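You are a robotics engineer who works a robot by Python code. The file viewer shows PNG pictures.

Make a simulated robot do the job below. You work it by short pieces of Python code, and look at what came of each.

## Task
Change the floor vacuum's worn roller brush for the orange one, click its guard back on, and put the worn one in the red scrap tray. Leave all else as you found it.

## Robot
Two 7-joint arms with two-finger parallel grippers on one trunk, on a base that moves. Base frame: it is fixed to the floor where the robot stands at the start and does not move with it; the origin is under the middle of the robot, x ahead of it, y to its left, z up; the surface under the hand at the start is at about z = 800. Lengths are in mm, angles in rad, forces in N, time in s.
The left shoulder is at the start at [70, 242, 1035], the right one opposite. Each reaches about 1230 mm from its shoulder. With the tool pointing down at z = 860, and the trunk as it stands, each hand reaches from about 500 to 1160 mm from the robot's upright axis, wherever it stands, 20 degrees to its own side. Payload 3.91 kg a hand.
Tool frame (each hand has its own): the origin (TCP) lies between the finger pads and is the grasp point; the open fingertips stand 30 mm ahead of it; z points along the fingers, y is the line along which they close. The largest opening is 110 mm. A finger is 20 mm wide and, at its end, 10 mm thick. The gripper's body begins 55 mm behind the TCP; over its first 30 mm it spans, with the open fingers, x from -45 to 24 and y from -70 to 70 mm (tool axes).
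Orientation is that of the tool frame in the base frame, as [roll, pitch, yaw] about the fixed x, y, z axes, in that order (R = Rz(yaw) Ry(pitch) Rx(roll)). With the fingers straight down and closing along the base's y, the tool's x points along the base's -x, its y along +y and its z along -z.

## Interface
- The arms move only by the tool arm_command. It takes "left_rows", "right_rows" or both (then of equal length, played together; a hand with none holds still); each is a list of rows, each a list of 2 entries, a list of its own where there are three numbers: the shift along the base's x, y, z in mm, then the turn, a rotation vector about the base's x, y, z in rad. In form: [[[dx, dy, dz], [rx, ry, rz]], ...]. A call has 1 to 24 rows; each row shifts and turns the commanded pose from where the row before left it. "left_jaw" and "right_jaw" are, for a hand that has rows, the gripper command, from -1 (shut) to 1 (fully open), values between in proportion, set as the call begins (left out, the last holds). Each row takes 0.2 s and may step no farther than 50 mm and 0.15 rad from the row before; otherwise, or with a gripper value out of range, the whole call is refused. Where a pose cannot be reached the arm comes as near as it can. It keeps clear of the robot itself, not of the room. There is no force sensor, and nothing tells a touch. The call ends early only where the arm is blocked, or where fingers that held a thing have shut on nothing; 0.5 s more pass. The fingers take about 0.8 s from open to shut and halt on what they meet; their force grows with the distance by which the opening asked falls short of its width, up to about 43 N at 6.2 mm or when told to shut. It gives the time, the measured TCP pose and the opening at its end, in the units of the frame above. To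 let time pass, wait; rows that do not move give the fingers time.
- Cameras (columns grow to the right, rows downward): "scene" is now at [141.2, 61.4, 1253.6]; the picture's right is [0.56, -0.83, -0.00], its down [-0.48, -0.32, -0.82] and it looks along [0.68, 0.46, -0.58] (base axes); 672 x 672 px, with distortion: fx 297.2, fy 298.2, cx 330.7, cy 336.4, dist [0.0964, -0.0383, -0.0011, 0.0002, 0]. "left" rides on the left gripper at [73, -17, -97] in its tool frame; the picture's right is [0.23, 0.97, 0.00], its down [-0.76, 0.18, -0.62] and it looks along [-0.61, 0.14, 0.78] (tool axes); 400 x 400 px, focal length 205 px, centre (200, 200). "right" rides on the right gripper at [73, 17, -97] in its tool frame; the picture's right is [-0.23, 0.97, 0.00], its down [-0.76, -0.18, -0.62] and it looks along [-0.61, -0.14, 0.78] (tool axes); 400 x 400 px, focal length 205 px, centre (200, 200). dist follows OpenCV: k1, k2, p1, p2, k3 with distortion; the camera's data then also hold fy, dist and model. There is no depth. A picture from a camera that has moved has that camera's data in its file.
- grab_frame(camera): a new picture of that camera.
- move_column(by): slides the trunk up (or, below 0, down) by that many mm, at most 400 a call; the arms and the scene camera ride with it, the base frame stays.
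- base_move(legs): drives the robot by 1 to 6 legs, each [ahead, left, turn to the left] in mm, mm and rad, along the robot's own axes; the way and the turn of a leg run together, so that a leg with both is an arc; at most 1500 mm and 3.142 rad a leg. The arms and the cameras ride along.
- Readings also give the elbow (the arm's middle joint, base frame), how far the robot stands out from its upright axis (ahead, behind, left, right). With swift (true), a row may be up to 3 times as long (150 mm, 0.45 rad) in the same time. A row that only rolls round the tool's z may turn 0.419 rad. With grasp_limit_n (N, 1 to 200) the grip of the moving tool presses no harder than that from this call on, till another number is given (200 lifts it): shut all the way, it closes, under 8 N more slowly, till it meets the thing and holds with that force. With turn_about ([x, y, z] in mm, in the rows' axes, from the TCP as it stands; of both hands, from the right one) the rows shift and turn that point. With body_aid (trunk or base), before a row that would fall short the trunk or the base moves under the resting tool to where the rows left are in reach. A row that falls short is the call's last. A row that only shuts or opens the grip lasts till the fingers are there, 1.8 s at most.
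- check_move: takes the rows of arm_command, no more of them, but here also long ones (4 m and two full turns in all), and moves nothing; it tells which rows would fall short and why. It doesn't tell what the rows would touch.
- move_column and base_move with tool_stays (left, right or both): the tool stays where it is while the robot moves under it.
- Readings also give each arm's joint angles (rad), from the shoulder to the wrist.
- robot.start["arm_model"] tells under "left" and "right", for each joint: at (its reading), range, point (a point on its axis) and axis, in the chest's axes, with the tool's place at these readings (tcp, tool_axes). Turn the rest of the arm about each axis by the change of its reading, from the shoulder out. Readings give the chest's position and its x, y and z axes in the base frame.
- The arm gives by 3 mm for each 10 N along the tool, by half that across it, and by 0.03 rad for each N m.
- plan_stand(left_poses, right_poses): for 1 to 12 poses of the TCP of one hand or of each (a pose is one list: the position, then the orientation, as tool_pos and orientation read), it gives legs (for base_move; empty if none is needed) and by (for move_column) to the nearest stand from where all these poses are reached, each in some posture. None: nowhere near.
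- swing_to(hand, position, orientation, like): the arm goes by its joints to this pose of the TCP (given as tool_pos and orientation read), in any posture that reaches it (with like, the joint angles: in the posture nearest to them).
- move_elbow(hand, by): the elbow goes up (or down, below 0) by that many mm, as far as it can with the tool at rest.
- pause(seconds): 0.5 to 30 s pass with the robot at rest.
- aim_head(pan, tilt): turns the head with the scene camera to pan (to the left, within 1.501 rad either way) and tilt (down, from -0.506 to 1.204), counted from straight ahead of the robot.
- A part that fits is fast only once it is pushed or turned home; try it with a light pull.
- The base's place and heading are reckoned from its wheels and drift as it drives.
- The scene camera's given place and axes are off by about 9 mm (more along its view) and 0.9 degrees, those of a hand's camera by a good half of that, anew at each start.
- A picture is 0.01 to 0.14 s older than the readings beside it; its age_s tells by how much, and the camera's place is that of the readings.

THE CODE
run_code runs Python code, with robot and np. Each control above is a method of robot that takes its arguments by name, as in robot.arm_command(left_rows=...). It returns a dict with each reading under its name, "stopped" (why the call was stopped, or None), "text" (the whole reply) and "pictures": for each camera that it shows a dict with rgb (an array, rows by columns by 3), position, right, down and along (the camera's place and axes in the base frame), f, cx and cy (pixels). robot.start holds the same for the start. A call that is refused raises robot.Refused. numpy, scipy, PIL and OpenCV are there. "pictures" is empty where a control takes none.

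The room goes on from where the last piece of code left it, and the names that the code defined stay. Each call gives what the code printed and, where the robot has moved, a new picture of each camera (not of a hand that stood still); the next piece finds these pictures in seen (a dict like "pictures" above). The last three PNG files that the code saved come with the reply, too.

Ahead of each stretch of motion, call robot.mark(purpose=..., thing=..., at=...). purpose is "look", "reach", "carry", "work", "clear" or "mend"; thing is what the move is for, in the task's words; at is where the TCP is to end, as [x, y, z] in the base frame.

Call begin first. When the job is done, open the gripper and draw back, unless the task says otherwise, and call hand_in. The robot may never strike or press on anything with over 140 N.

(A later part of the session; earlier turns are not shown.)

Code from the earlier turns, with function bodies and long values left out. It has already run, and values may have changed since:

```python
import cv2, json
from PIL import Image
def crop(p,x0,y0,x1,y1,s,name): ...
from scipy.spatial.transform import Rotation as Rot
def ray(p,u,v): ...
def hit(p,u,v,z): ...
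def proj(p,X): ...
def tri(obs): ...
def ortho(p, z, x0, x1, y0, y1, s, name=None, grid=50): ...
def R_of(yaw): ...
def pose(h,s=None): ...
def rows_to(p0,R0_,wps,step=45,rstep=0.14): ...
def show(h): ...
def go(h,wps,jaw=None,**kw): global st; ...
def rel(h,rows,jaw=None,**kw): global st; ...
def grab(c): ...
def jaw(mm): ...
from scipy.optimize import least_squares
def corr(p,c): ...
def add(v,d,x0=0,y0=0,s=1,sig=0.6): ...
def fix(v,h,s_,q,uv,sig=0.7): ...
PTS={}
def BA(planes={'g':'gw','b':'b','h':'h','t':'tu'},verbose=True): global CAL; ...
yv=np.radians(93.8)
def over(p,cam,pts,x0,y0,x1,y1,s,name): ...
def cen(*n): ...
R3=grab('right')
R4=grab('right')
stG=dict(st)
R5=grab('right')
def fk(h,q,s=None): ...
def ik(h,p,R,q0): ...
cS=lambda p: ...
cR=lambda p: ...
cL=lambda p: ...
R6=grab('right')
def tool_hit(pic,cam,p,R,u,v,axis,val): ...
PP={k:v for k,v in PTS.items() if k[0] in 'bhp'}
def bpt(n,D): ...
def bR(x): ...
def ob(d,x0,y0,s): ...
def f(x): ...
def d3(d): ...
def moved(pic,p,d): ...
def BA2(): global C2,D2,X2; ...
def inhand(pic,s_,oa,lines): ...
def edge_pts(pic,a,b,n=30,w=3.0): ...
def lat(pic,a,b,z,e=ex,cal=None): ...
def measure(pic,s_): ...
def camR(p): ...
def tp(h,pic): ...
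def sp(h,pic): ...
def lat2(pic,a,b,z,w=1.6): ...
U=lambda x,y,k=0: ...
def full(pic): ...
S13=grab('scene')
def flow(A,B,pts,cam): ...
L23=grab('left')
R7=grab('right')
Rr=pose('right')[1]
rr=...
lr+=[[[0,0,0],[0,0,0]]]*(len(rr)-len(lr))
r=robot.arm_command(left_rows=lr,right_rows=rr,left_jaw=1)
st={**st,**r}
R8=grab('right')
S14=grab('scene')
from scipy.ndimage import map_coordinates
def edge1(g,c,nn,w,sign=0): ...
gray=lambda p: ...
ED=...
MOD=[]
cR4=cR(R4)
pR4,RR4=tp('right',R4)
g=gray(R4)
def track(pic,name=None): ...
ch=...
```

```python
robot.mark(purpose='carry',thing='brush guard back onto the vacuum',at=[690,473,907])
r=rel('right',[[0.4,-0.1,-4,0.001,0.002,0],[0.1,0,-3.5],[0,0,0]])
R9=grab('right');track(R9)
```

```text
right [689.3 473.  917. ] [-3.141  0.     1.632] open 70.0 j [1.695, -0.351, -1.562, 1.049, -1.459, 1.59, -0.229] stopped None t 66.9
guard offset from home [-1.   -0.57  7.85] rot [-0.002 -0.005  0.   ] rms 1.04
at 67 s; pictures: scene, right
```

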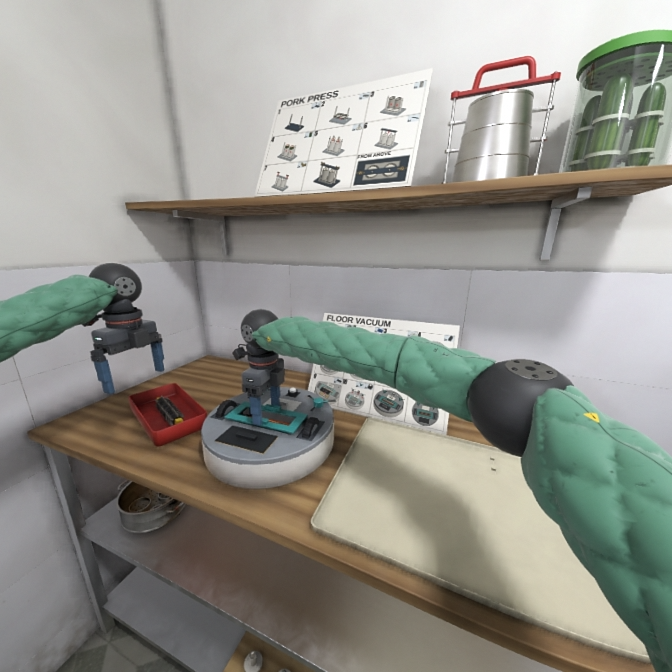

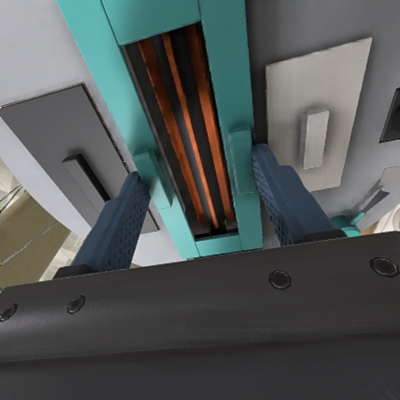

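```python
r=rel('right',[[1.0,0.55,-0.5],[0,0,-1],[0,0,-2],[0,0,-2],[0,0,-2]])
R10=grab('right');track(R10);S15=grab('scene');over(S15,'scene',{k:v for k,v in PTS.items() if k[0] in 'gb'},215,385,325,465,10,'s.png')
```

```text
right [690.  475.  907.9] [-3.141  0.     1.632] open 70.0 j [1.688, -0.354, -1.567, 1.045, -1.464, 1.583, -0.23] stopped None t 68.2
guard offset from home [0.32 0.55 0.97] rot [-0.002 -0.001 -0.   ] rms 1.03
at 68 s; pictures: scene, right, s.png
```

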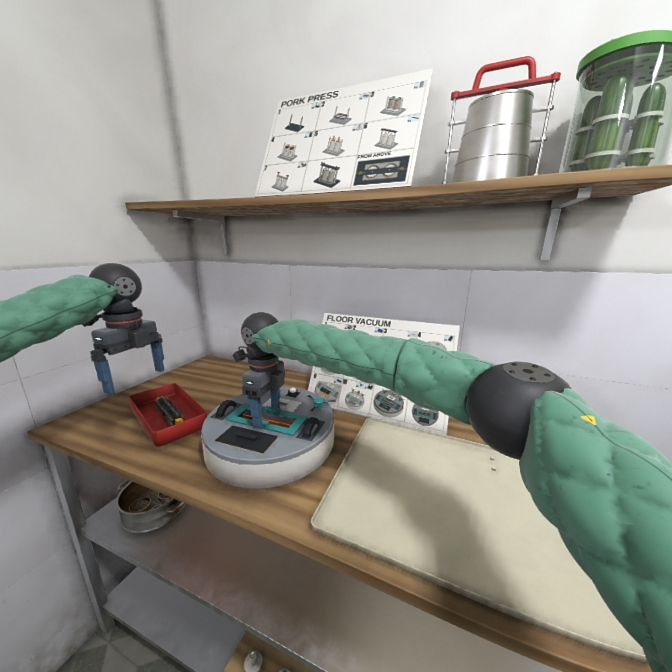

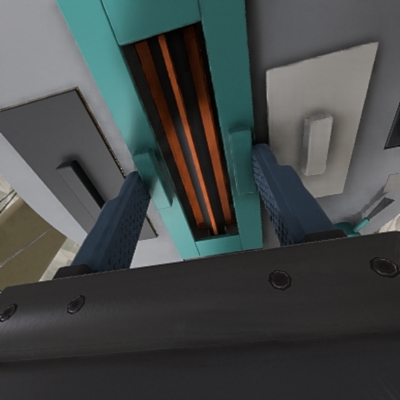

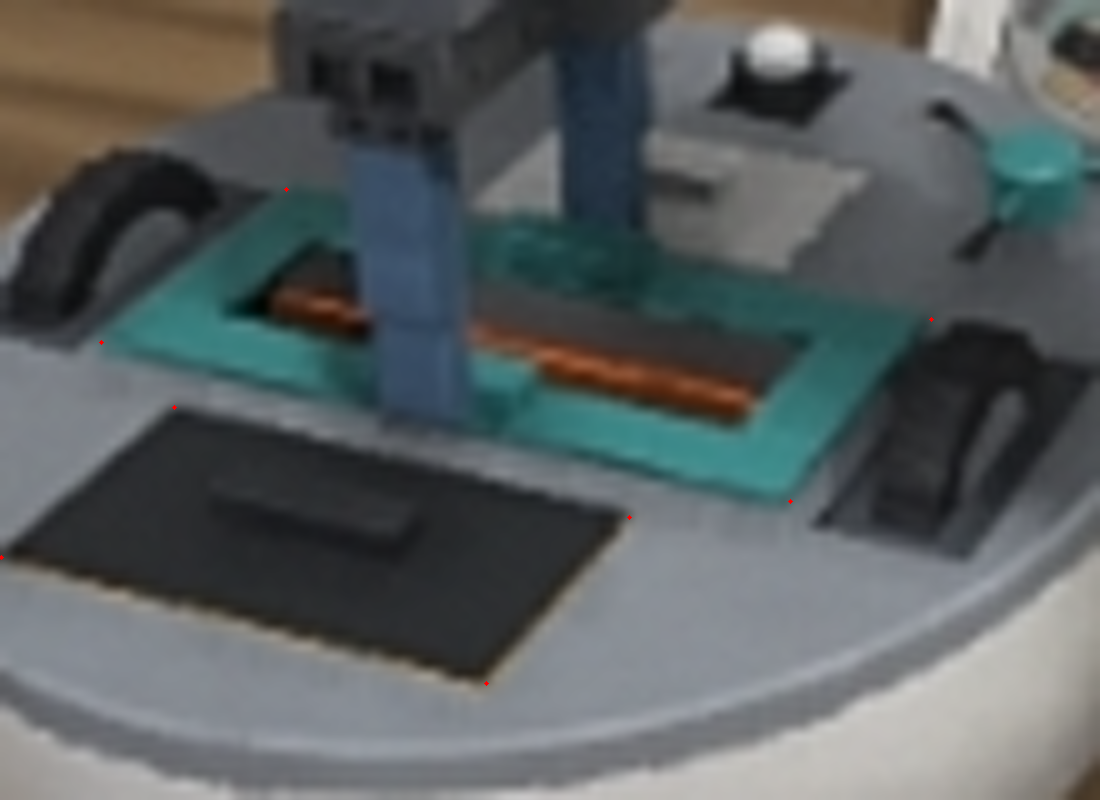

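```python
robot.mark(purpose='work',thing='brush guard, press to click',at=[690,473,906])
r=rel('right',[[-0.1,-0.2,-2],[0,-0.1,-2.5],[0,0,-2.5],[0,0,-2],[0,0,0]])
def slip(A):
    p0=(np.array([(360,135),(603,62),(587,720),(718,701)],np.float32)/3-.5).reshape(-1,1,2)
    print('in hand',np.round((cv2.calcOpticalFlowPyrLK(ch(R4),ch(A),p0,None,winSize=(15,15),maxLevel=1)[0]-p0)[:,0],2).ravel())
R11=grab('right');track(R11);slip(R10);slip(R11);crop(R11,0,0,400,300,3,'r.png')
```

```text
right [690.3 472.3 907.3] [-3.14  -0.001  1.632] open 70.0 j [1.684, -0.356, -1.569, 1.038, -1.464, 1.583, -0.236] stopped None t 69.3
guard offset from home [ 0.04 -0.01 -0.03] rot [-0.001 -0.    -0.001] rms 0.36
in hand [-0.24  0.02 -0.06 -0.11 -0.16  0.2   0.22  0.21]
in hand [-0.34 -0.09  0.04 -0.29 -0.08  0.27  0.33  0.26]
at 69 s; pictures: scene, r.png
```

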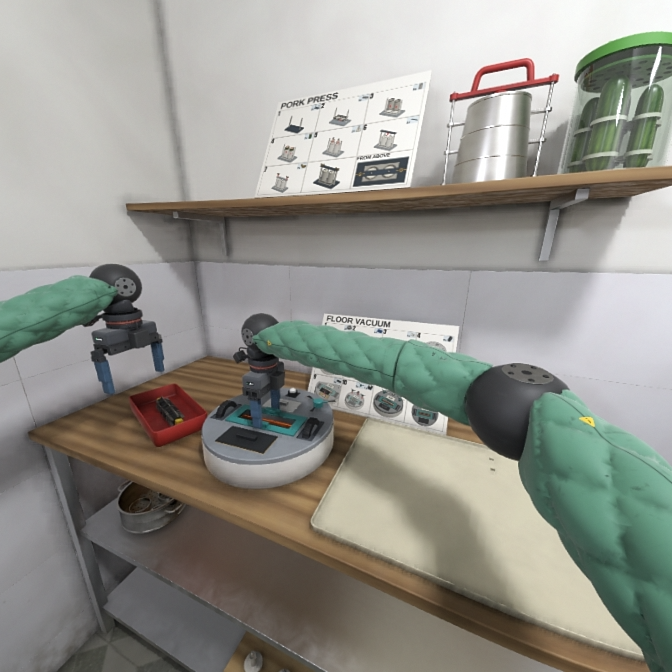

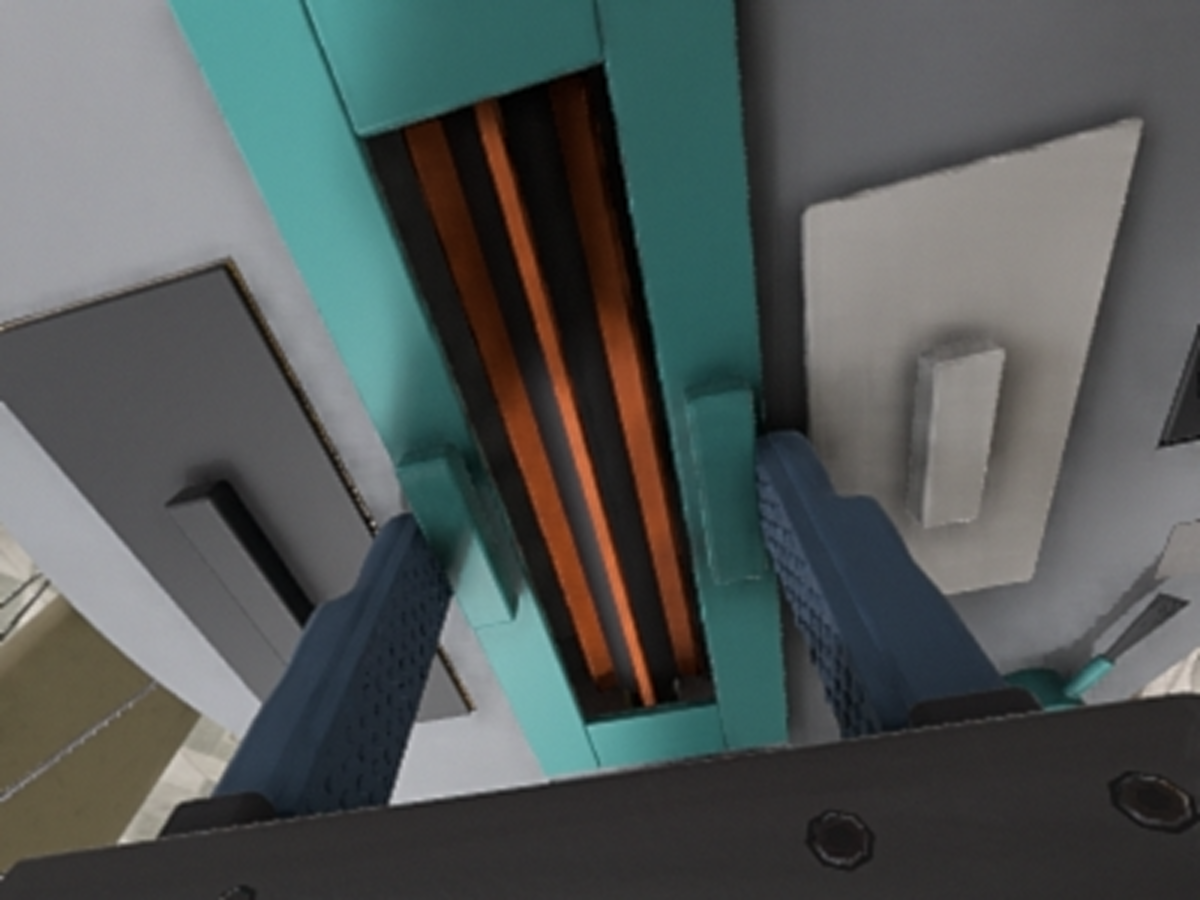

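```python
robot.mark(purpose='work',thing='brush guard, light pull check',at=[690,473,909.5])
r=rel('right',[[0,0,5],[0,0,4],[0,0,2],[0,0,1.2],[0,0,0],[0,0,0]])
R12=grab('right');track(R12);slip(R12);print(st['chest position'],stG['chest position'],st['chest axes'],stG['chest axes'])
```

```text
right [690.3 472.3 907.4] [-3.14  -0.001  1.632] open 70.0 j [1.688, -0.351, -1.567, 1.051, -1.463, 1.583, -0.229] stopped None t 70.6
guard offset from home [ 0.03 -0.01 -0.02] rot [-0.001 -0.    -0.   ] rms 0.55
in hand [-0.17 -0.05 -0.11 -0.06 -0.03  0.04 -0.01  0.12]
[8.6, 7.9, 1035.5] [9.1, 8.2, 1033.3] [[1.0, -0.0001, -0.0083], [0.0, 1.0, -0.0079], [0.0083, 0.0079, 0.9999]] [[1.0, -0.0002, -0.0079], [0.0001, 1.0, -0.0077], [0.0079, 0.0077, 0.9999]]
at 71 s; pictures: scene
```

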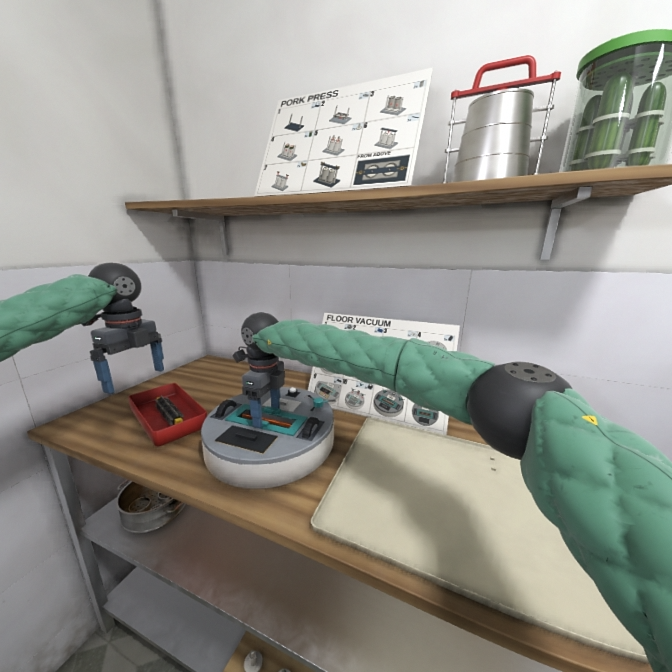

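```python
robot.mark(purpose='clear',thing='brush guard',at=[640,130,1020])
r=rel('right',[[0,0,0]],jaw=jaw(88))
R13=grab('right')
r=rel('right',[[0,0,10],[0,0,25],[0,-3,35]])
R14=grab('right')
over(R14,'right',{k:v for k,v in PTS.items() if k[0] in 'gwbh'},0,0,400,300,3,'r.png')
```

```text
right [691.6 474.4 910.1] [-3.139  0.001  1.632] open 87.7 j [1.689, -0.354, -1.566, 1.042, -1.461, 1.587, -0.234] stopped None t 71.6
right [690.8 471.3 979.8] [-3.14   0.001  1.632] open 87.7 j [1.761, -0.356, -1.511, 1.018, -1.419, 1.649, -0.246] stopped None t 73.2
at 73 s; pictures: scene, right, r.png
```

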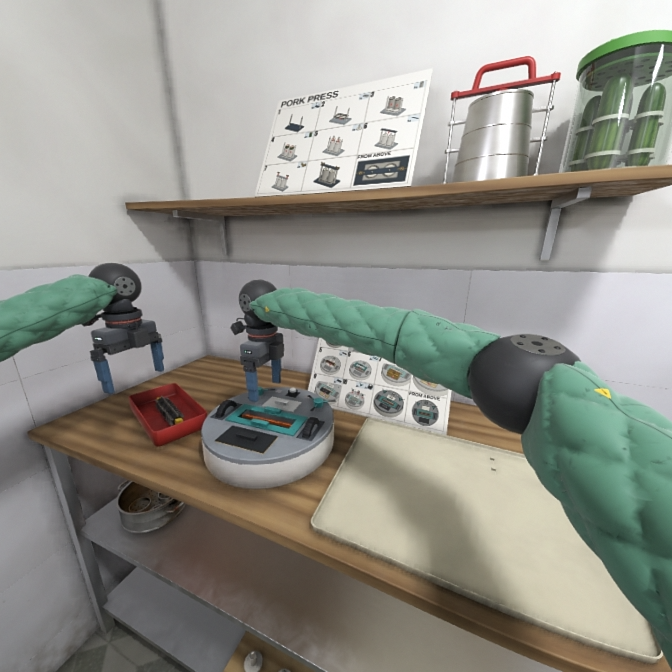

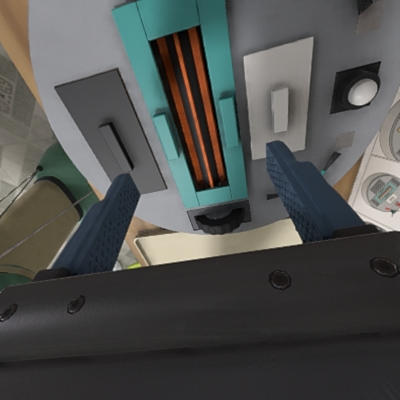

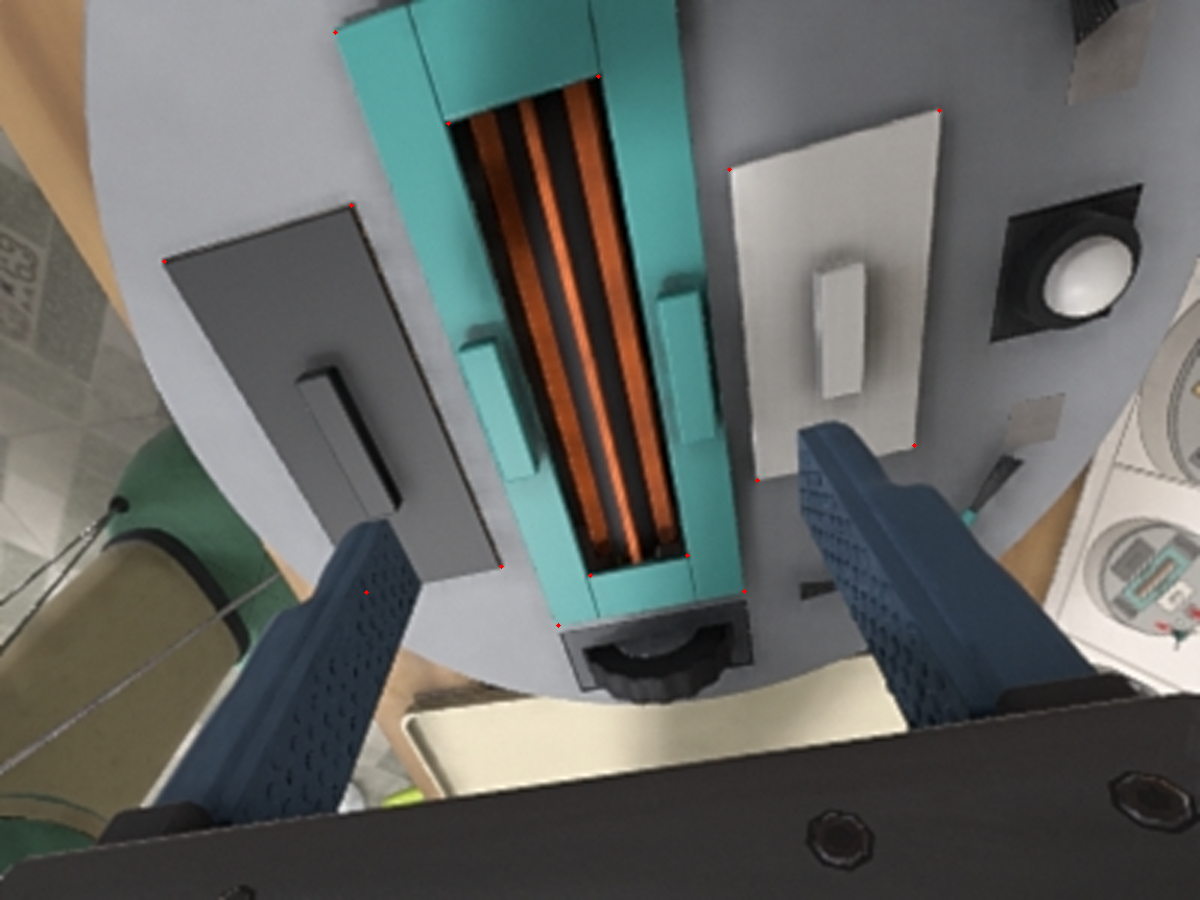

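```python
La=grab('left')
r=go('right',[([680,400,1005],None),([630,100,1020],None)],jaw=1)
Lb=grab('left');S16=grab('scene')
crop(S16,115,365,345,495,5,'s.png')
Image.fromarray(np.hstack([cv2.resize(p['rgb'][0:200,180:400],None,fx=3,fy=3,interpolation=cv2.INTER_CUBIC) for p in(La,Lb)])).save('l.png')
```

```text
right [ 630.3   99.4 1020.6] [3.141 0.001 1.634] open 109.8 j [1.773, 0.365, -1.443, 1.888, -1.333, 1.693, -0.082] stopped None t 75.6
at 76 s; pictures: scene, right, s.png, l.png
```

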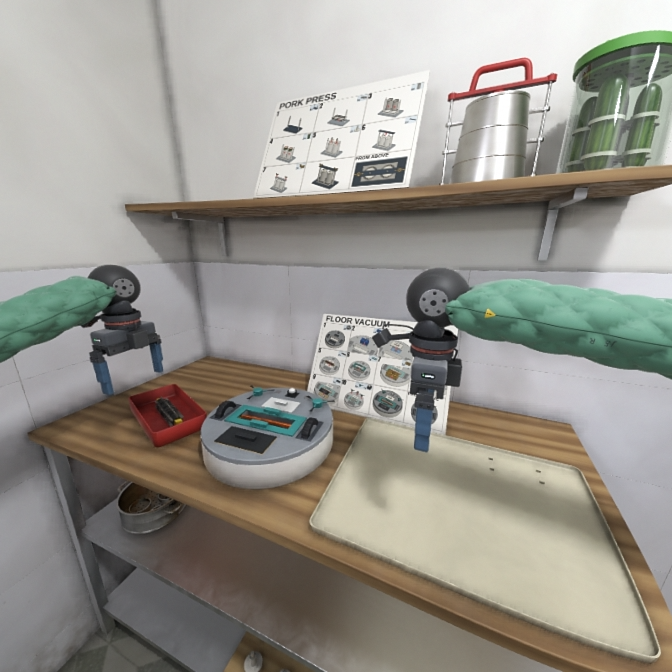

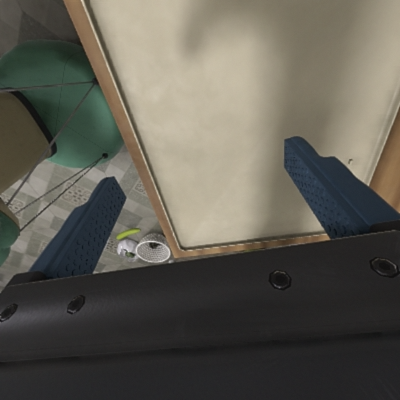

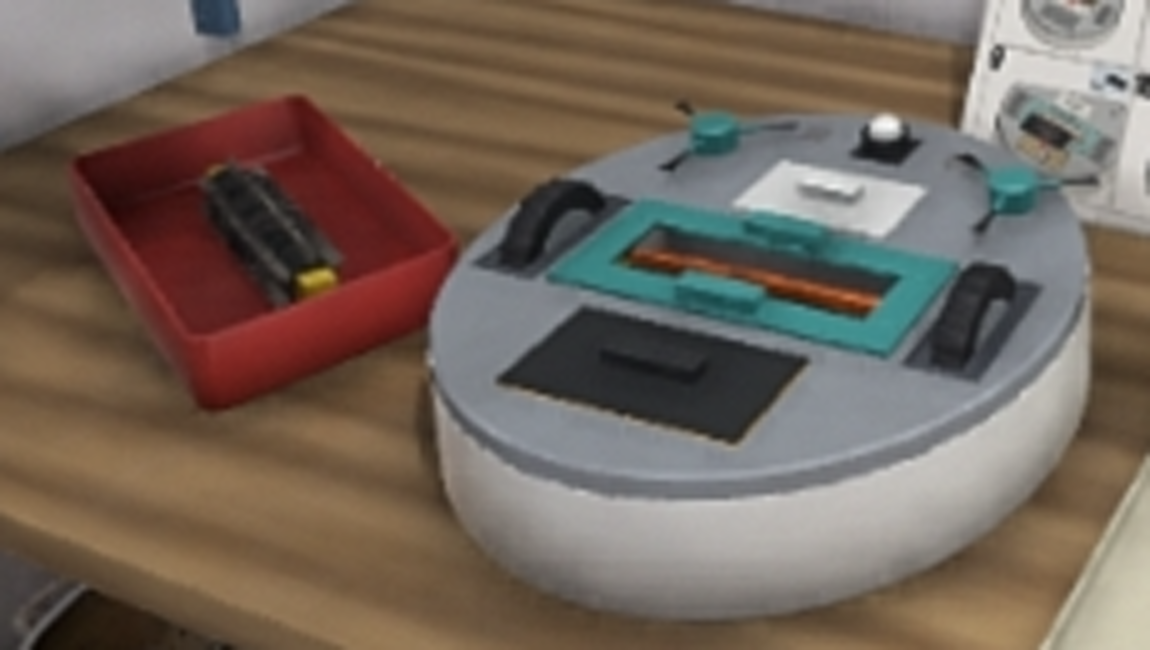

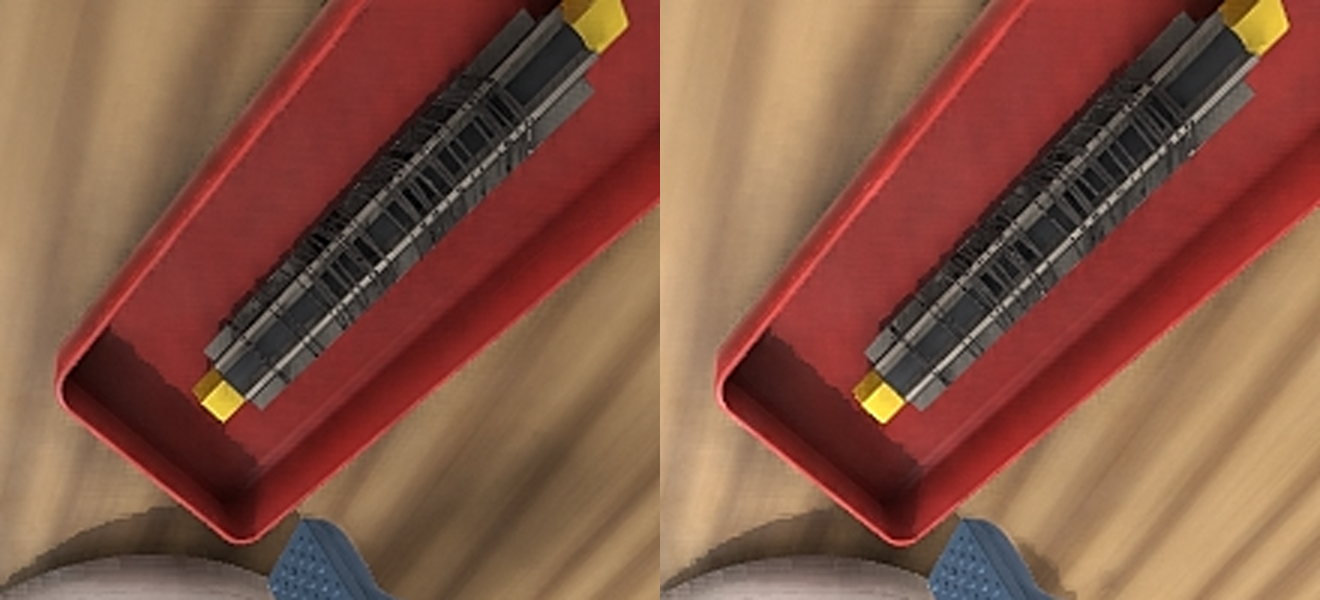

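Request:
hand_in()

```text
Handed in.
```

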